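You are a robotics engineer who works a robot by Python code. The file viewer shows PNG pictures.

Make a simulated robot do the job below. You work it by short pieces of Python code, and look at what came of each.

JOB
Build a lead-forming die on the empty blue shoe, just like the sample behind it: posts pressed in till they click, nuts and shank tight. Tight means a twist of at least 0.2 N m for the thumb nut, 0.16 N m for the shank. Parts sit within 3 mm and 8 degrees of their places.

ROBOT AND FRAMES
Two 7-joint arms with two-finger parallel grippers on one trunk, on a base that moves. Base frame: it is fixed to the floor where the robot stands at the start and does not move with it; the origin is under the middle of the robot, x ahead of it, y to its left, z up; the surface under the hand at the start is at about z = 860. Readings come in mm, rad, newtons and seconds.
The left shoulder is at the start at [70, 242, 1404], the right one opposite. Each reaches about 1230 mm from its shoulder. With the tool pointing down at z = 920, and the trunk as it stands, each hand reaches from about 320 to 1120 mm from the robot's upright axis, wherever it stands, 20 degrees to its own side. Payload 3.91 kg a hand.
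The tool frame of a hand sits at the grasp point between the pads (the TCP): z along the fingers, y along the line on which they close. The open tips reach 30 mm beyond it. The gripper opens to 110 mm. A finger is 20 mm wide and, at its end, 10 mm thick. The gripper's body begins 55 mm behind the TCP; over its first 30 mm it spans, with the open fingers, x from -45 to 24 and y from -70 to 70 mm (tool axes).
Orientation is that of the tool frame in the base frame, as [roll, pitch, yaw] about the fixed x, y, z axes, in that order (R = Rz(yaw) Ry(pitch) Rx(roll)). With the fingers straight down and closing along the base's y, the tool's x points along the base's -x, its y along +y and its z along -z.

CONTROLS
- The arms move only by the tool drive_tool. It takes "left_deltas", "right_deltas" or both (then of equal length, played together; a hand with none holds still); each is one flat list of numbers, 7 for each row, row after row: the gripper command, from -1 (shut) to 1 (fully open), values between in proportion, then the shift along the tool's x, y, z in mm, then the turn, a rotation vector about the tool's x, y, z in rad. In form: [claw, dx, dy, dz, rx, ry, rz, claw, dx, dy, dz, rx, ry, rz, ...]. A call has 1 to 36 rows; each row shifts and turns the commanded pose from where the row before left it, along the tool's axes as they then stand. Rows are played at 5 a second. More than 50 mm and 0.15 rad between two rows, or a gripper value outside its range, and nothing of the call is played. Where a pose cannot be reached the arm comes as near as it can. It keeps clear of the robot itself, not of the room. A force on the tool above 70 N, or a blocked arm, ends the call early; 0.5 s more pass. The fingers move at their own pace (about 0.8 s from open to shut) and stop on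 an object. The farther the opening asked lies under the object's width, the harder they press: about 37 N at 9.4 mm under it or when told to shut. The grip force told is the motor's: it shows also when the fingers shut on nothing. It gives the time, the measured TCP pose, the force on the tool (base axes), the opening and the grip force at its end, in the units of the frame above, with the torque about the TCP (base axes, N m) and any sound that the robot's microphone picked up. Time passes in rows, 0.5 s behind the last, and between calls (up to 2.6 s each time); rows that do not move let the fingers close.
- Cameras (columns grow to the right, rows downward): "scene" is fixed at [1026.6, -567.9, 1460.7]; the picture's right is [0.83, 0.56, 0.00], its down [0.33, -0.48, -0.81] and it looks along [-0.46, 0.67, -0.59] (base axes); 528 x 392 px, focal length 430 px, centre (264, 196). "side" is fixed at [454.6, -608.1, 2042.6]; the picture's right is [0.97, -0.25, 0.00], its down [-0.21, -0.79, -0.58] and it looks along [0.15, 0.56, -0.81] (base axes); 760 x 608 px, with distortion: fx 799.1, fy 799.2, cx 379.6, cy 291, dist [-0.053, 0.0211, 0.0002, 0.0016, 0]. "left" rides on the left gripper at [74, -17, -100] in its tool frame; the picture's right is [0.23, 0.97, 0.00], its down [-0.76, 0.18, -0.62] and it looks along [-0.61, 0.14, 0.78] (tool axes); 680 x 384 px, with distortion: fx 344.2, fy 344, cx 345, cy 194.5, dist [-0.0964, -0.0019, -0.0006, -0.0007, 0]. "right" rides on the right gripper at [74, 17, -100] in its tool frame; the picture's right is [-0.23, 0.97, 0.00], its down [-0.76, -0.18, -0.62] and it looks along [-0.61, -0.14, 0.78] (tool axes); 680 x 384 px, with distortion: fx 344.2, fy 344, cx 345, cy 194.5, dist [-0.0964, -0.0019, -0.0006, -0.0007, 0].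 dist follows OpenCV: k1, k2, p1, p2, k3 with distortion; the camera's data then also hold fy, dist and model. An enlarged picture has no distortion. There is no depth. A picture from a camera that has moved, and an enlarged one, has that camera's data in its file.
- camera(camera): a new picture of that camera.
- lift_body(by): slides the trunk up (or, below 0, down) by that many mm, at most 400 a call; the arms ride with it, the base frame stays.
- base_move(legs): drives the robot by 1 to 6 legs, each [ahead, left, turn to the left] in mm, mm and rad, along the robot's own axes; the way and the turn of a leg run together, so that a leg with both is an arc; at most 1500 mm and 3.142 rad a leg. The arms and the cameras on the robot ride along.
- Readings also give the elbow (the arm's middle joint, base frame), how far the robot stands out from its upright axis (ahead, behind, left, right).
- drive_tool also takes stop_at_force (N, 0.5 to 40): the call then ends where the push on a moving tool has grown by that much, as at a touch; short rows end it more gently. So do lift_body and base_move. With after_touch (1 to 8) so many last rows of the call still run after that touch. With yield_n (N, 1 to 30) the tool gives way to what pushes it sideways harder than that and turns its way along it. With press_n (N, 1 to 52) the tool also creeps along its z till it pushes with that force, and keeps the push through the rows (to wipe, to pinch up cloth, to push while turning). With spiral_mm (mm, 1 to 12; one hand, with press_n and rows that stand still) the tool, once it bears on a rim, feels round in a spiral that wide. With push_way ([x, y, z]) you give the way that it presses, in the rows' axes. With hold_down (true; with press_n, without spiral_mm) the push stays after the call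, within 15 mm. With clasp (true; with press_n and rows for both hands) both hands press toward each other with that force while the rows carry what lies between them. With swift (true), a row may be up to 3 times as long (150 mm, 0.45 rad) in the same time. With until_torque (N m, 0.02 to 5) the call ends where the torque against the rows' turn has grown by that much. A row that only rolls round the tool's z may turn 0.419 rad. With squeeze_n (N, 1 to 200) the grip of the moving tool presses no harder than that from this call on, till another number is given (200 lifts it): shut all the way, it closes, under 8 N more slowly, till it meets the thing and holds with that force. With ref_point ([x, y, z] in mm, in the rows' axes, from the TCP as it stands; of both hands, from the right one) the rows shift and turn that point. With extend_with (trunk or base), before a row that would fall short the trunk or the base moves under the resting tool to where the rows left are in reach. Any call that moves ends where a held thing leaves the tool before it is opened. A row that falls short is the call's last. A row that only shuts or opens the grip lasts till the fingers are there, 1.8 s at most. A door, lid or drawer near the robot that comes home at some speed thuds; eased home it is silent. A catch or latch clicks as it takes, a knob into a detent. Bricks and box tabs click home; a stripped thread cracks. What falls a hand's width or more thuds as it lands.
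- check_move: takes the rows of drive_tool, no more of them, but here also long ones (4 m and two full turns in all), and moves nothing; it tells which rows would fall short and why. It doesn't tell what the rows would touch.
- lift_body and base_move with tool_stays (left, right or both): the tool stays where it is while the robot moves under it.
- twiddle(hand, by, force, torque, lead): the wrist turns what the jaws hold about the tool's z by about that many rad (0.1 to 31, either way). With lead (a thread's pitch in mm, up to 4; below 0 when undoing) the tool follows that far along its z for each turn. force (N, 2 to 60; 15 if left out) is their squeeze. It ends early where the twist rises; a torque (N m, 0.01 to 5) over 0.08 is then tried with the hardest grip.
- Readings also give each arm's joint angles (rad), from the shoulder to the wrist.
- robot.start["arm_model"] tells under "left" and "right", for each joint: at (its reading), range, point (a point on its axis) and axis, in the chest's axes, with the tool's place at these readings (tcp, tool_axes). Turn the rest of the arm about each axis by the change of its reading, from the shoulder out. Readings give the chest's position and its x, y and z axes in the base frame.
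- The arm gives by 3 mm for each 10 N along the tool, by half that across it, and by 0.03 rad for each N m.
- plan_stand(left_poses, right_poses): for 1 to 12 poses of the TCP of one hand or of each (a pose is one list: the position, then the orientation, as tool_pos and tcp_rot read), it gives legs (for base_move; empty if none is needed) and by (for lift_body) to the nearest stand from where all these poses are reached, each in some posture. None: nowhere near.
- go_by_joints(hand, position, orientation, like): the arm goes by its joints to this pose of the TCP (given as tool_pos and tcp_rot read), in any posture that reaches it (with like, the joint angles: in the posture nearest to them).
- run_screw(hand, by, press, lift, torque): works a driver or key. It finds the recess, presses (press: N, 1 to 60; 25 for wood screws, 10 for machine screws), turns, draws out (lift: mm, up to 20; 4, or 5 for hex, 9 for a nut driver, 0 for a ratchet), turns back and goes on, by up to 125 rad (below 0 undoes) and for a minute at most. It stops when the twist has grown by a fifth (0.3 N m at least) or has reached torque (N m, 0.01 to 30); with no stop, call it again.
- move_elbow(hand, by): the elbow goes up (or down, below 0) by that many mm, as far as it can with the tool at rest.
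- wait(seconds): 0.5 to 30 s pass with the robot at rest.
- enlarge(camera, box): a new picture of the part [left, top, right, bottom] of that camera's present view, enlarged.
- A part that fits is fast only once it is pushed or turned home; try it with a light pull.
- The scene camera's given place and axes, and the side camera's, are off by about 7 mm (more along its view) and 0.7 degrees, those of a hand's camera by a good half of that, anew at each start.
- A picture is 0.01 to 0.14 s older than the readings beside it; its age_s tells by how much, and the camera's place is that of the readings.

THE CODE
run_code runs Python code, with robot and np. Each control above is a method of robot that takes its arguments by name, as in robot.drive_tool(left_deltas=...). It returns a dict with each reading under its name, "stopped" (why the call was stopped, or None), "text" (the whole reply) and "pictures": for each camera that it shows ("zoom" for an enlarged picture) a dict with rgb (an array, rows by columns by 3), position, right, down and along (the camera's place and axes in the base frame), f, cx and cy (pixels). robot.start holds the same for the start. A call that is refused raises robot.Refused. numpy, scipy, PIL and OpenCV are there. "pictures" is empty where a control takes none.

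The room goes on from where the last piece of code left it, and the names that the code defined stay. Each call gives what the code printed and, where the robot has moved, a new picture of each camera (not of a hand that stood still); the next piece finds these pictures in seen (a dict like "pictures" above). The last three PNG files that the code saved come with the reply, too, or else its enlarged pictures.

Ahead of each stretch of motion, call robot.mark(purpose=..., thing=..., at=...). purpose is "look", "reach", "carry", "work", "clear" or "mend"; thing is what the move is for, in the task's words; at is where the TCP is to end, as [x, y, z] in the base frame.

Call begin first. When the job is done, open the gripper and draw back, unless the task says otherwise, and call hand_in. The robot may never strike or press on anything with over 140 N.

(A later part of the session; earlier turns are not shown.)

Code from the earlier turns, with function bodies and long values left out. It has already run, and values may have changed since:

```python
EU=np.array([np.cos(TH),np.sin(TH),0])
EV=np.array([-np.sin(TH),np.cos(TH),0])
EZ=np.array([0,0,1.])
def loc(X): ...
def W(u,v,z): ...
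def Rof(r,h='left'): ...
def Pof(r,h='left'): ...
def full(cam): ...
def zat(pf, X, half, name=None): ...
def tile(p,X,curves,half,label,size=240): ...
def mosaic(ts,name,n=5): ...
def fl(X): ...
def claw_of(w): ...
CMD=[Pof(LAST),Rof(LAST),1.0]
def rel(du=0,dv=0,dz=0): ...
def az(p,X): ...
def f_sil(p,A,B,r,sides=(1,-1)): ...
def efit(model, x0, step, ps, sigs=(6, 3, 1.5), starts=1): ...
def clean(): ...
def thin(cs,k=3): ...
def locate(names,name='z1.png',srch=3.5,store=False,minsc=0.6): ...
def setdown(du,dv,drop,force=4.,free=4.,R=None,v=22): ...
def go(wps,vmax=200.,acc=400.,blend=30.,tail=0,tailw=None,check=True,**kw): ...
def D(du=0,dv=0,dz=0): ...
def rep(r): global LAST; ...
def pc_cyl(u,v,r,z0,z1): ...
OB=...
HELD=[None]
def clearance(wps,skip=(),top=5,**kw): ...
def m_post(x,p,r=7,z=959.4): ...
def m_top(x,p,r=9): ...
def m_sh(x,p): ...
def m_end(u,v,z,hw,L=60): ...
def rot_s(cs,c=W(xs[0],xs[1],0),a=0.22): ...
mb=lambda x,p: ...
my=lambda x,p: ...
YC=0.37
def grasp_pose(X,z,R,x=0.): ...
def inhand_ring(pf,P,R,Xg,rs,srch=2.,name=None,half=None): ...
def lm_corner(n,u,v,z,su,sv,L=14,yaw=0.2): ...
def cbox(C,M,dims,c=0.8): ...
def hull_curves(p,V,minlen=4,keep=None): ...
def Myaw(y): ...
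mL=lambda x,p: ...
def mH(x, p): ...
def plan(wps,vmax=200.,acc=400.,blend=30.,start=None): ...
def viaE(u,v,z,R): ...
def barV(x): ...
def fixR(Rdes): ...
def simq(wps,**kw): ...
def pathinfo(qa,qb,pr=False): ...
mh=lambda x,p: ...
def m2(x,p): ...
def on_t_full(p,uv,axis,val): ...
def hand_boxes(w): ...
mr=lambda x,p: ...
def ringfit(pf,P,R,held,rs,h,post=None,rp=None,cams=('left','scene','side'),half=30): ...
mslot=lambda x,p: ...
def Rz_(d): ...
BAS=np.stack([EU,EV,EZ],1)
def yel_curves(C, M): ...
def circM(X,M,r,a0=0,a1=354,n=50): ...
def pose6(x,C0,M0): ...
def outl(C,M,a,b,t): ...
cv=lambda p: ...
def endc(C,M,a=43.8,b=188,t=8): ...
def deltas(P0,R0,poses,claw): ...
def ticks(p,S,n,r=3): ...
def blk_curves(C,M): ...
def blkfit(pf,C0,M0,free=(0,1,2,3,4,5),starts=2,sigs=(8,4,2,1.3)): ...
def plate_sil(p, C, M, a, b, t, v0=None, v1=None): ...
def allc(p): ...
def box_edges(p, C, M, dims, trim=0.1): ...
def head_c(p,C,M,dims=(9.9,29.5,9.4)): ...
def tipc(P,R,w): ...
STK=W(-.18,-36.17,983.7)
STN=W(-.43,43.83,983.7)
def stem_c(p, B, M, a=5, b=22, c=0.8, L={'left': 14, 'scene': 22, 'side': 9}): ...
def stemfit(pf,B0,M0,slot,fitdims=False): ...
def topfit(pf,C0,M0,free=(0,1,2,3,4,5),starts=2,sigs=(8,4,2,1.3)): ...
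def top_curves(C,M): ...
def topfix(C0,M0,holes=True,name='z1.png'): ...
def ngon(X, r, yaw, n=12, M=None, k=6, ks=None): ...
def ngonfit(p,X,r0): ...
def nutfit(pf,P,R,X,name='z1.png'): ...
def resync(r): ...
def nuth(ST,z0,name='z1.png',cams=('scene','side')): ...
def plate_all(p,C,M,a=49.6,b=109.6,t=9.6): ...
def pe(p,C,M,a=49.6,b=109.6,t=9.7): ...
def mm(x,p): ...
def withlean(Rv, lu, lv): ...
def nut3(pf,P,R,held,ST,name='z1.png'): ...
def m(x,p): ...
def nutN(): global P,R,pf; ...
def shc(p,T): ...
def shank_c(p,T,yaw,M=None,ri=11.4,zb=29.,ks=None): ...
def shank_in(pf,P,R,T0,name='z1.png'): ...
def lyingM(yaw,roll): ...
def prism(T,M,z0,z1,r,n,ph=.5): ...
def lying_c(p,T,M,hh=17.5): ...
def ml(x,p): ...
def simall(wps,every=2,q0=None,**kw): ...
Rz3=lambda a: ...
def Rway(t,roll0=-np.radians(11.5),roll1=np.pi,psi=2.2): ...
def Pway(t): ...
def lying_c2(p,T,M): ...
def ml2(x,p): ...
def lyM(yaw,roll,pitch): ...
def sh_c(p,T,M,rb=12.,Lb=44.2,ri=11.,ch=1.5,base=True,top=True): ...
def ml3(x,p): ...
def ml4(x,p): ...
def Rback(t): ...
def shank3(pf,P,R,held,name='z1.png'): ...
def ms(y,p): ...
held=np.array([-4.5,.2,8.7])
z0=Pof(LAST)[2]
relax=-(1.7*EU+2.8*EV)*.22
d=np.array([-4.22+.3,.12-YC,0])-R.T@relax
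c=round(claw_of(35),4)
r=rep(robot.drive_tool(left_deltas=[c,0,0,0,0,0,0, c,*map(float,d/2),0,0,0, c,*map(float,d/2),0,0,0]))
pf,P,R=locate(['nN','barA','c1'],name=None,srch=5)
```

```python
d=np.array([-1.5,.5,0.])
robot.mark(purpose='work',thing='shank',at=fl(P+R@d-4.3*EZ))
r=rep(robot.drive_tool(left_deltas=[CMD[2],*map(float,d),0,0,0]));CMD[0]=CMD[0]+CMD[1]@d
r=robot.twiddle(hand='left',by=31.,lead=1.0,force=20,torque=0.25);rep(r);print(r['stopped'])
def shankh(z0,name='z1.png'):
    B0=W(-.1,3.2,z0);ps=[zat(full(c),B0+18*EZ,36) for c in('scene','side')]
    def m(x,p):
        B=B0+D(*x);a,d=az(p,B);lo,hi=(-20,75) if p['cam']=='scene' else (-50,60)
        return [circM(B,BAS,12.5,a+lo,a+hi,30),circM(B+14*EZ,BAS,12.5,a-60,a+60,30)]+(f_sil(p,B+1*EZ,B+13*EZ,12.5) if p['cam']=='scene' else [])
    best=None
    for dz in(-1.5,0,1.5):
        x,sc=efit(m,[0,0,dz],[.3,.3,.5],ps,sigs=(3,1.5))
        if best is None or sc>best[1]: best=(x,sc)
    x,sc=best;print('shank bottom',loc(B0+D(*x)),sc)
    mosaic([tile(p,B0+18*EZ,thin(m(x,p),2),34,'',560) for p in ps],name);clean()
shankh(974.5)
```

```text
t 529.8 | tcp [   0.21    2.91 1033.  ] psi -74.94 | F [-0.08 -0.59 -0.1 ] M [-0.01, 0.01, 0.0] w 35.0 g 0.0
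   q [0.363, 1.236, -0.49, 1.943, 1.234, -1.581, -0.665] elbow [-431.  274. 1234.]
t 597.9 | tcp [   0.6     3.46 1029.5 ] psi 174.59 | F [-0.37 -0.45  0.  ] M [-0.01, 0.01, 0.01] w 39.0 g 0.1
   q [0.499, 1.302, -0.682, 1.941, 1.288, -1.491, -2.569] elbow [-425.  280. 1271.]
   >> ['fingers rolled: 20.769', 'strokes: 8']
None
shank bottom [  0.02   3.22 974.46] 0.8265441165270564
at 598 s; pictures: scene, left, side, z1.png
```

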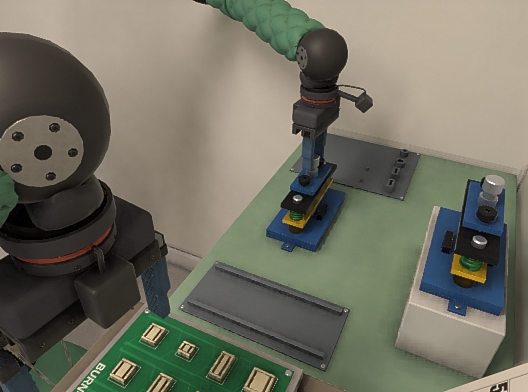

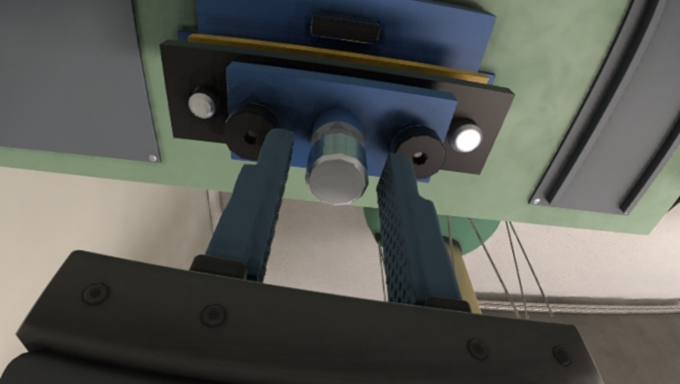

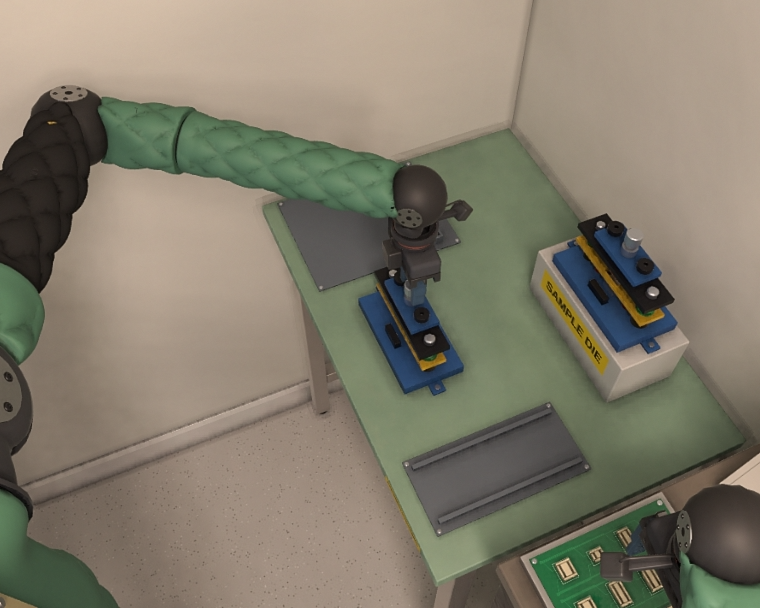

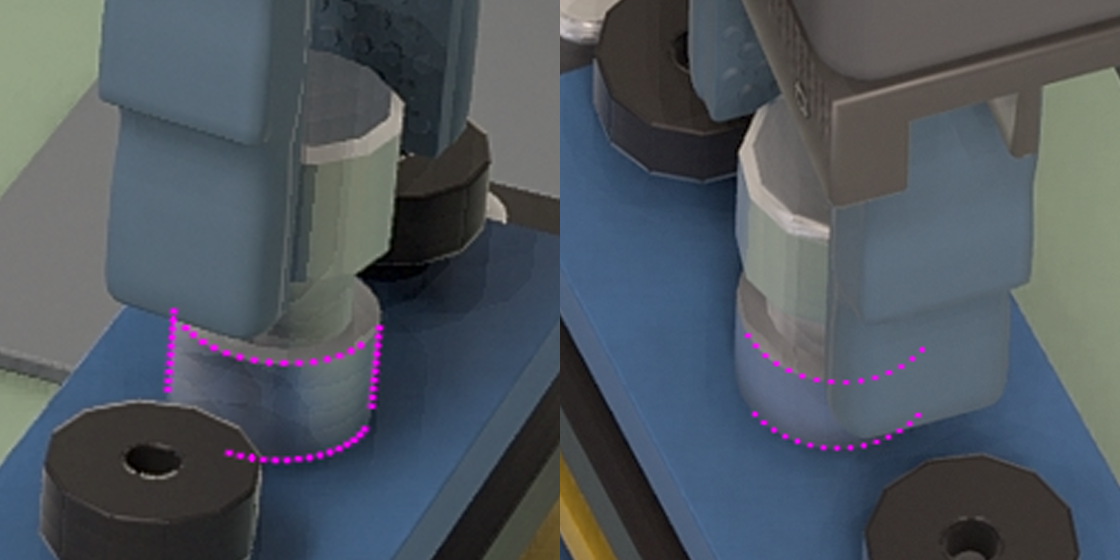

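```python
r=robot.twiddle(hand='left',by=11.,lead=1.0,force=25,torque=0.25);rep(r);print(r['stopped'])
shankh(973.5)
```

```text
t 631.1 | tcp [  -1.2    2.9 1029.5] psi -23.89 | F [ 0.04  0.3  -1.  ] M [0.02, 0.02, -0.03] w 38.9 g 0.1
   q [0.356, 1.239, -0.487, 1.943, 1.244, -1.566, 0.223] elbow [-433.  271. 1235.]
   >> ['fingers rolled: 4.067', 'strokes: 4', 'stopped: the twist at the wrist rose to the torque asked for']
the twist at the wrist rose to the torque asked for
shank bottom [ -0.32   3.27 973.53] 0.6963697916216718
at 631 s; pictures: scene, left, side, z1.png
```

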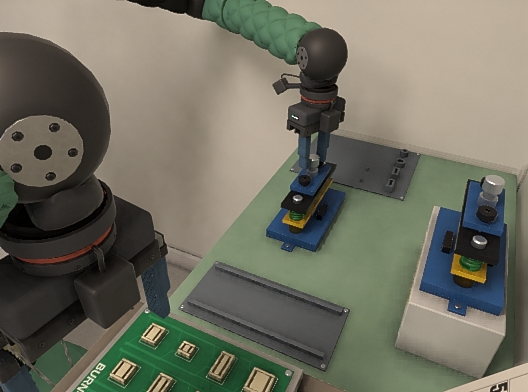

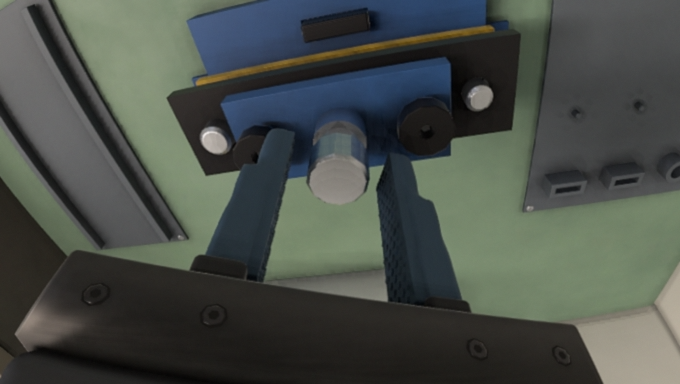

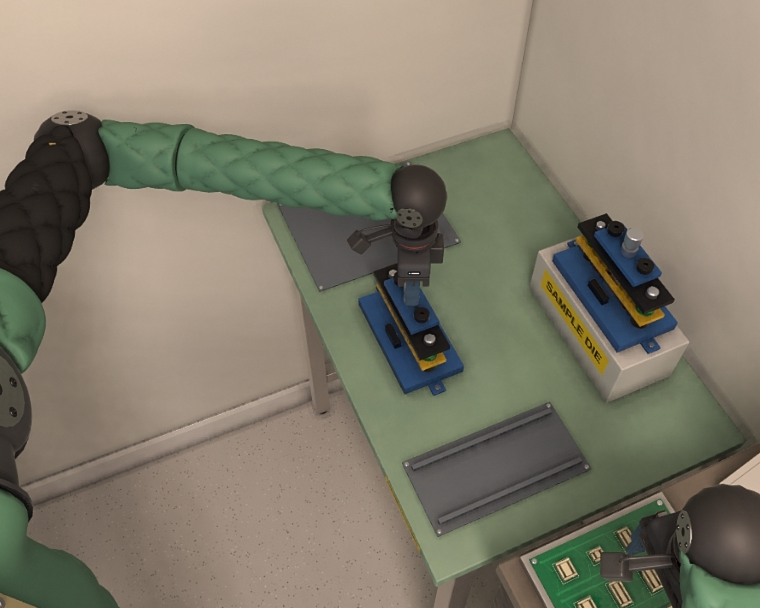

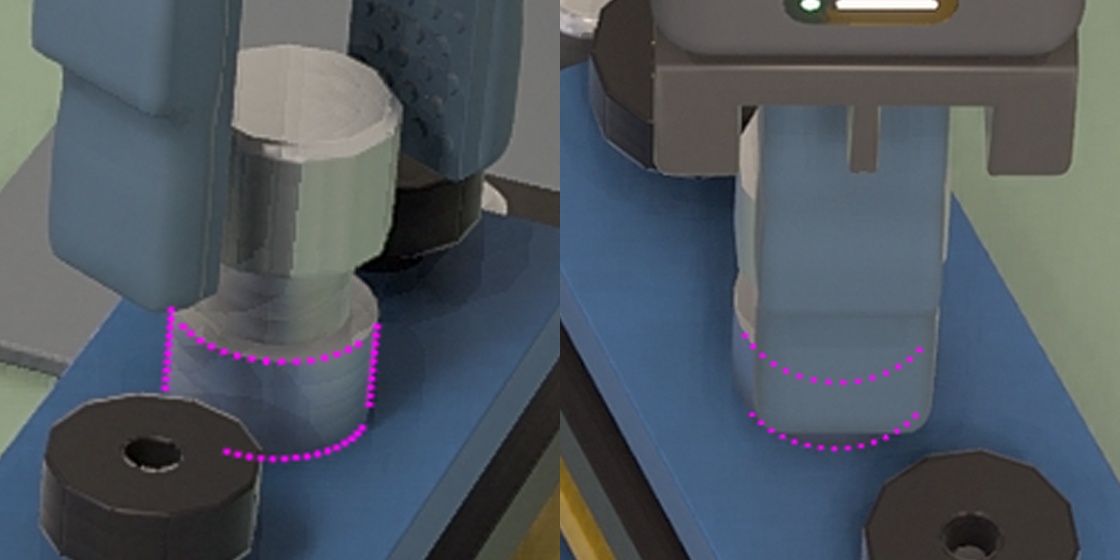

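```python
CMD[:]=[Pof(LAST),Rof(LAST),claw_of(39)]
OB['shankP']=pc_cyl(-.1,3.2,13,973.5,1017.5)
E=W(-110,10,1170)
wps=[dict(P=rel(0,0,45),b=18),dict(P=E,w=110)]
o=clearance(wps,vmax=200,acc=350,top=4);simall(wps,every=3,vmax=200,acc=350);assert o[0][1][0]>4
robot.mark(purpose='clear',thing='finished die',at=fl(E))
r=go(wps,vmax=200,acc=350,tail=2);assert not r['stopped']
fs={c:full(c) for c in('scene','side')}
DC=W(-.3,3.4,945);SCn=W(305.7,-118.3,1127.4-72)
ts=[]
for c in fs:
    for X in(DC,SCn): ts.append(tile(zat(fs[c],X,115),X,[],112,c,700))
mosaic(ts,'z1.png',n=2);clean()
```

```text
clear: [(('shankP', 'tip'), (5.4, [-1.0, 3.0, 1037.0])), (('nutN', 'tip'), (17.2, [-1.0, 3.0, 1037.0])), (('nutK', 'tip'), (17.9, [-1.0, 3.0, 1037.0])), (('shankP', 'finger'), (18.4, [-1.0, 3.0, 1037.0]))]
2 [ 0.4   1.25 -0.47  1.96  1.29 -1.63  0.24] 0.0 elb [-427.  281. 1247.] wr [  -9.    6. 1269.]
5 [ 0.31  1.49 -0.41  2.13  1.46 -1.52  0.31] 0.0 elb [-473.  316. 1357.] wr [ -78.   10. 1331.]
8 [ 0.3   1.63 -0.43  2.21  1.55 -1.42  0.33] 0.0 elb [-497.  322. 1432.] wr [-110.   13. 1360.]
max step 0.09 rows 9
t 633.8 | tcp [-108.9    11.26 1170.9 ] psi -23.89 | F [-0.54  0.48 -0.5 ] M [-0.03, -0.02, -0.01] w 107.8 g 0.1
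   q [0.264, 1.684, -0.41, 2.22, 1.574, -1.377, 0.33] elbow [-506.  317. 1456.]
   rows 11 miss [1.1  1.26 0.9 ]
at 634 s; pictures: scene, left, side, z1.png
```

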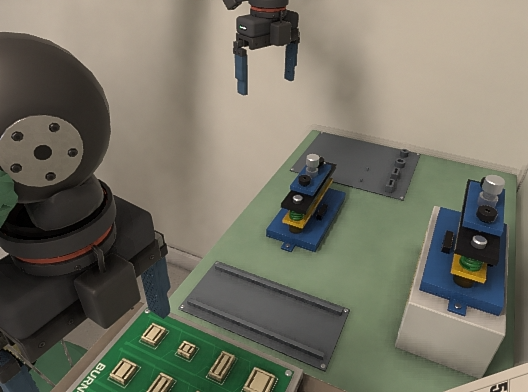

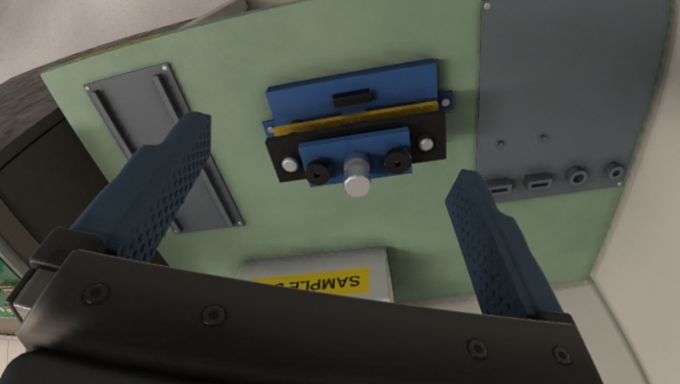

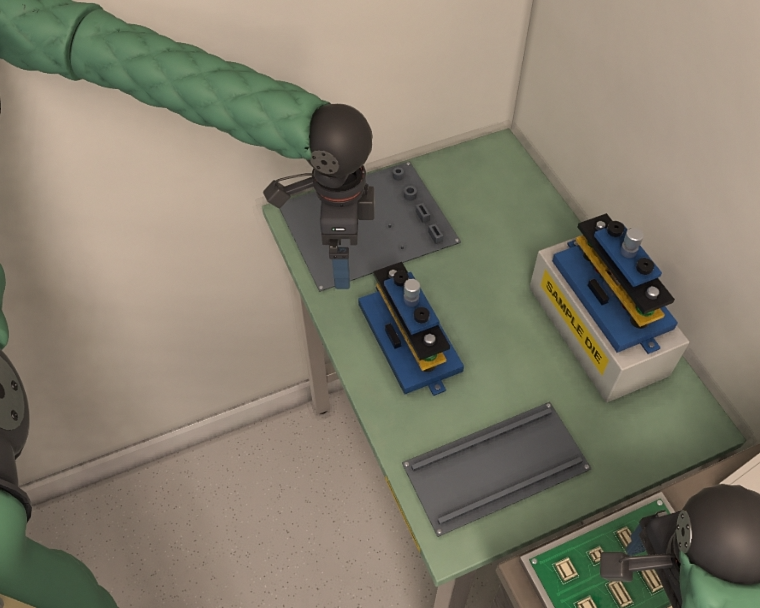

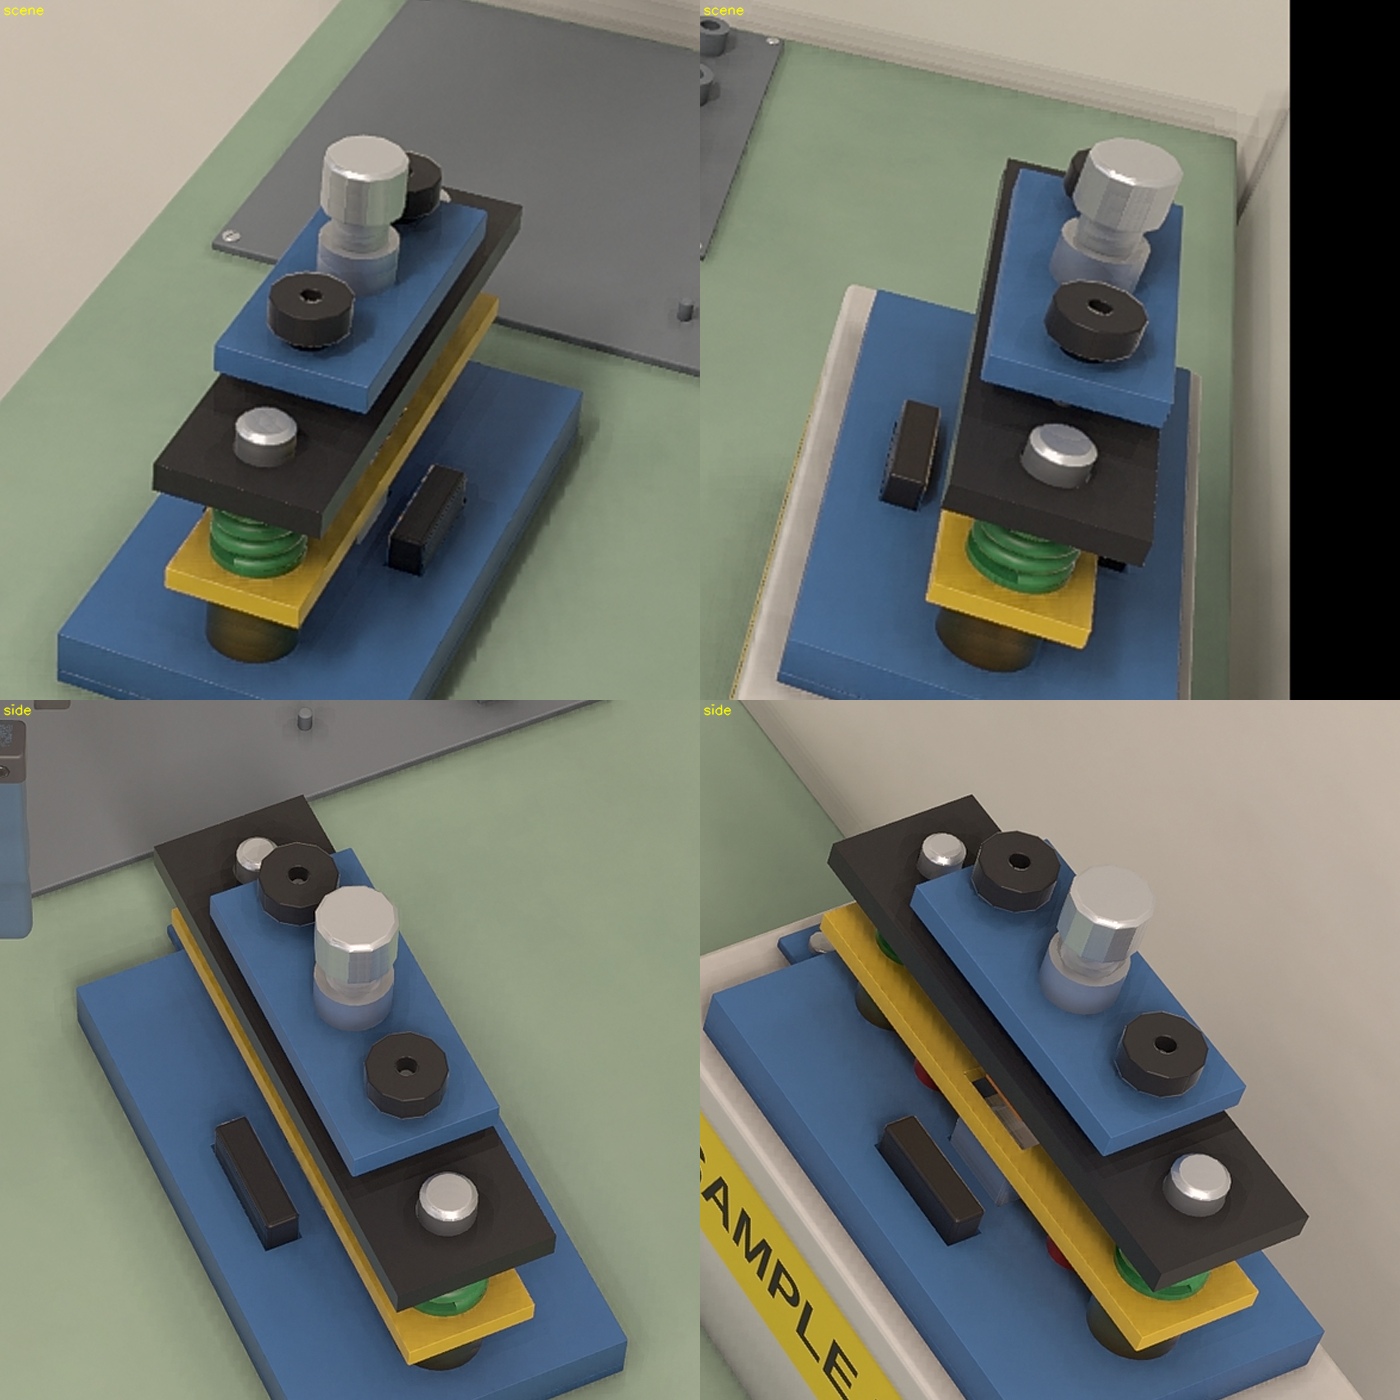

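```python
a,ya=nuth(STK,989.5,name='z1.png');b,yb=nuth(STN,989.5,name='z2.png');shankh(973.5,name='z3.png')
C,Mp=topfix(W(-.2,3.3,973.45),BAS,holes=False,name='z0.png')
print('above shoe: nuts',a[2]-881.4,b[2]-881.4,'top plate',C[2]-881.4)
```

```text
nut top [ -0.79 -36.29 989.5 ] yaw 16.566919102943714 1.129881478892639
nut top [ -1.43  43.81 989.5 ] yaw 19.36247522353056 0.863126066436797
shank bottom [ -0.29   3.23 973.64] 0.9674774676696394
[-0.19  0.21 -0.12  0.19] 1.2041431114573529
holes [ -0.52  43.51 973.33] [ -0.26 -36.49 973.33] studs [ -0.43  43.83 983.7 ] [ -0.18 -36.17 983.7 ]
above shoe: nuts 108.0997624296408 108.10138756395986 top plate 91.92875861660912
at 634 s; pictures: z2.png, z3.png, z0.png
```

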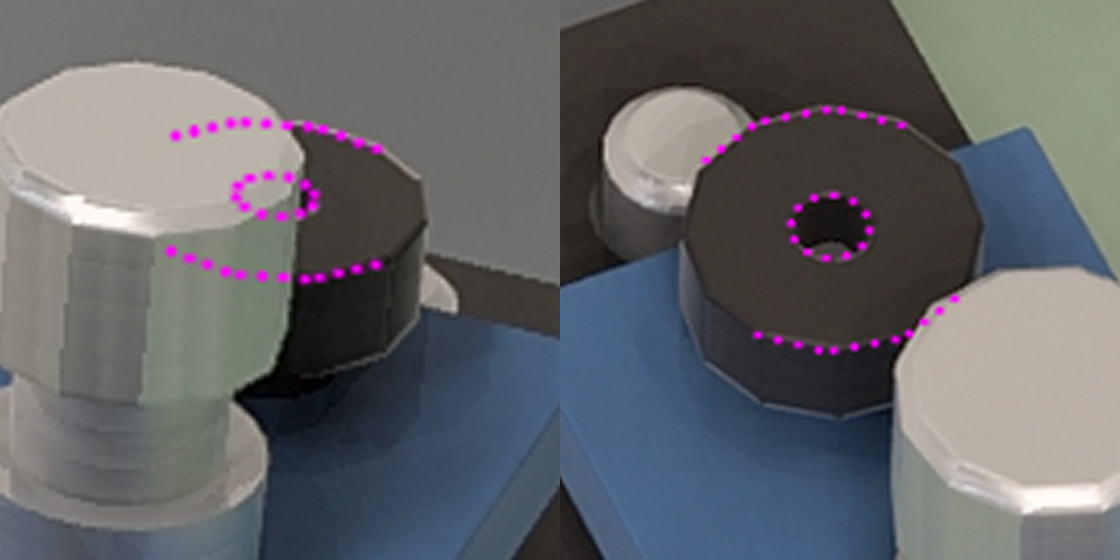

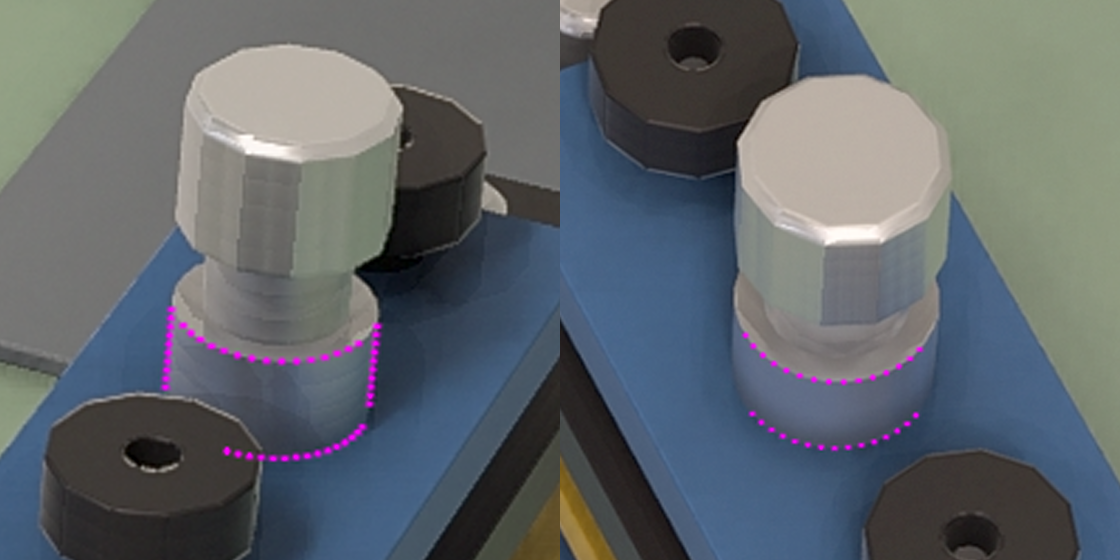

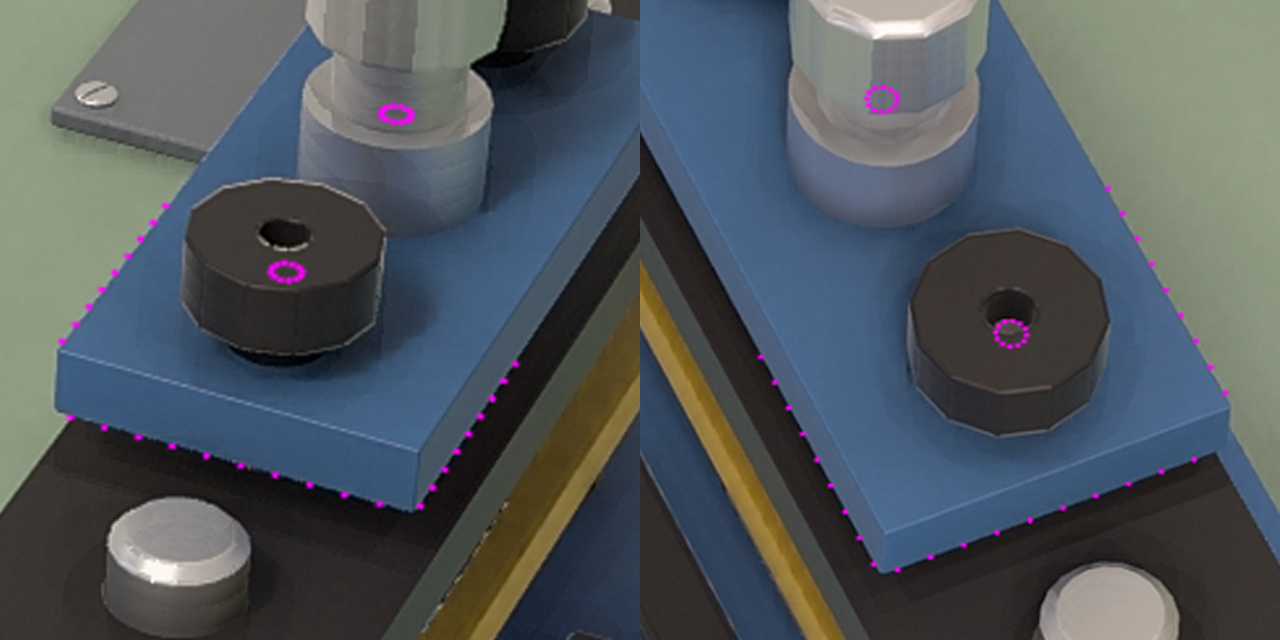

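Request:
hand_in()

```text
Handed in.
```

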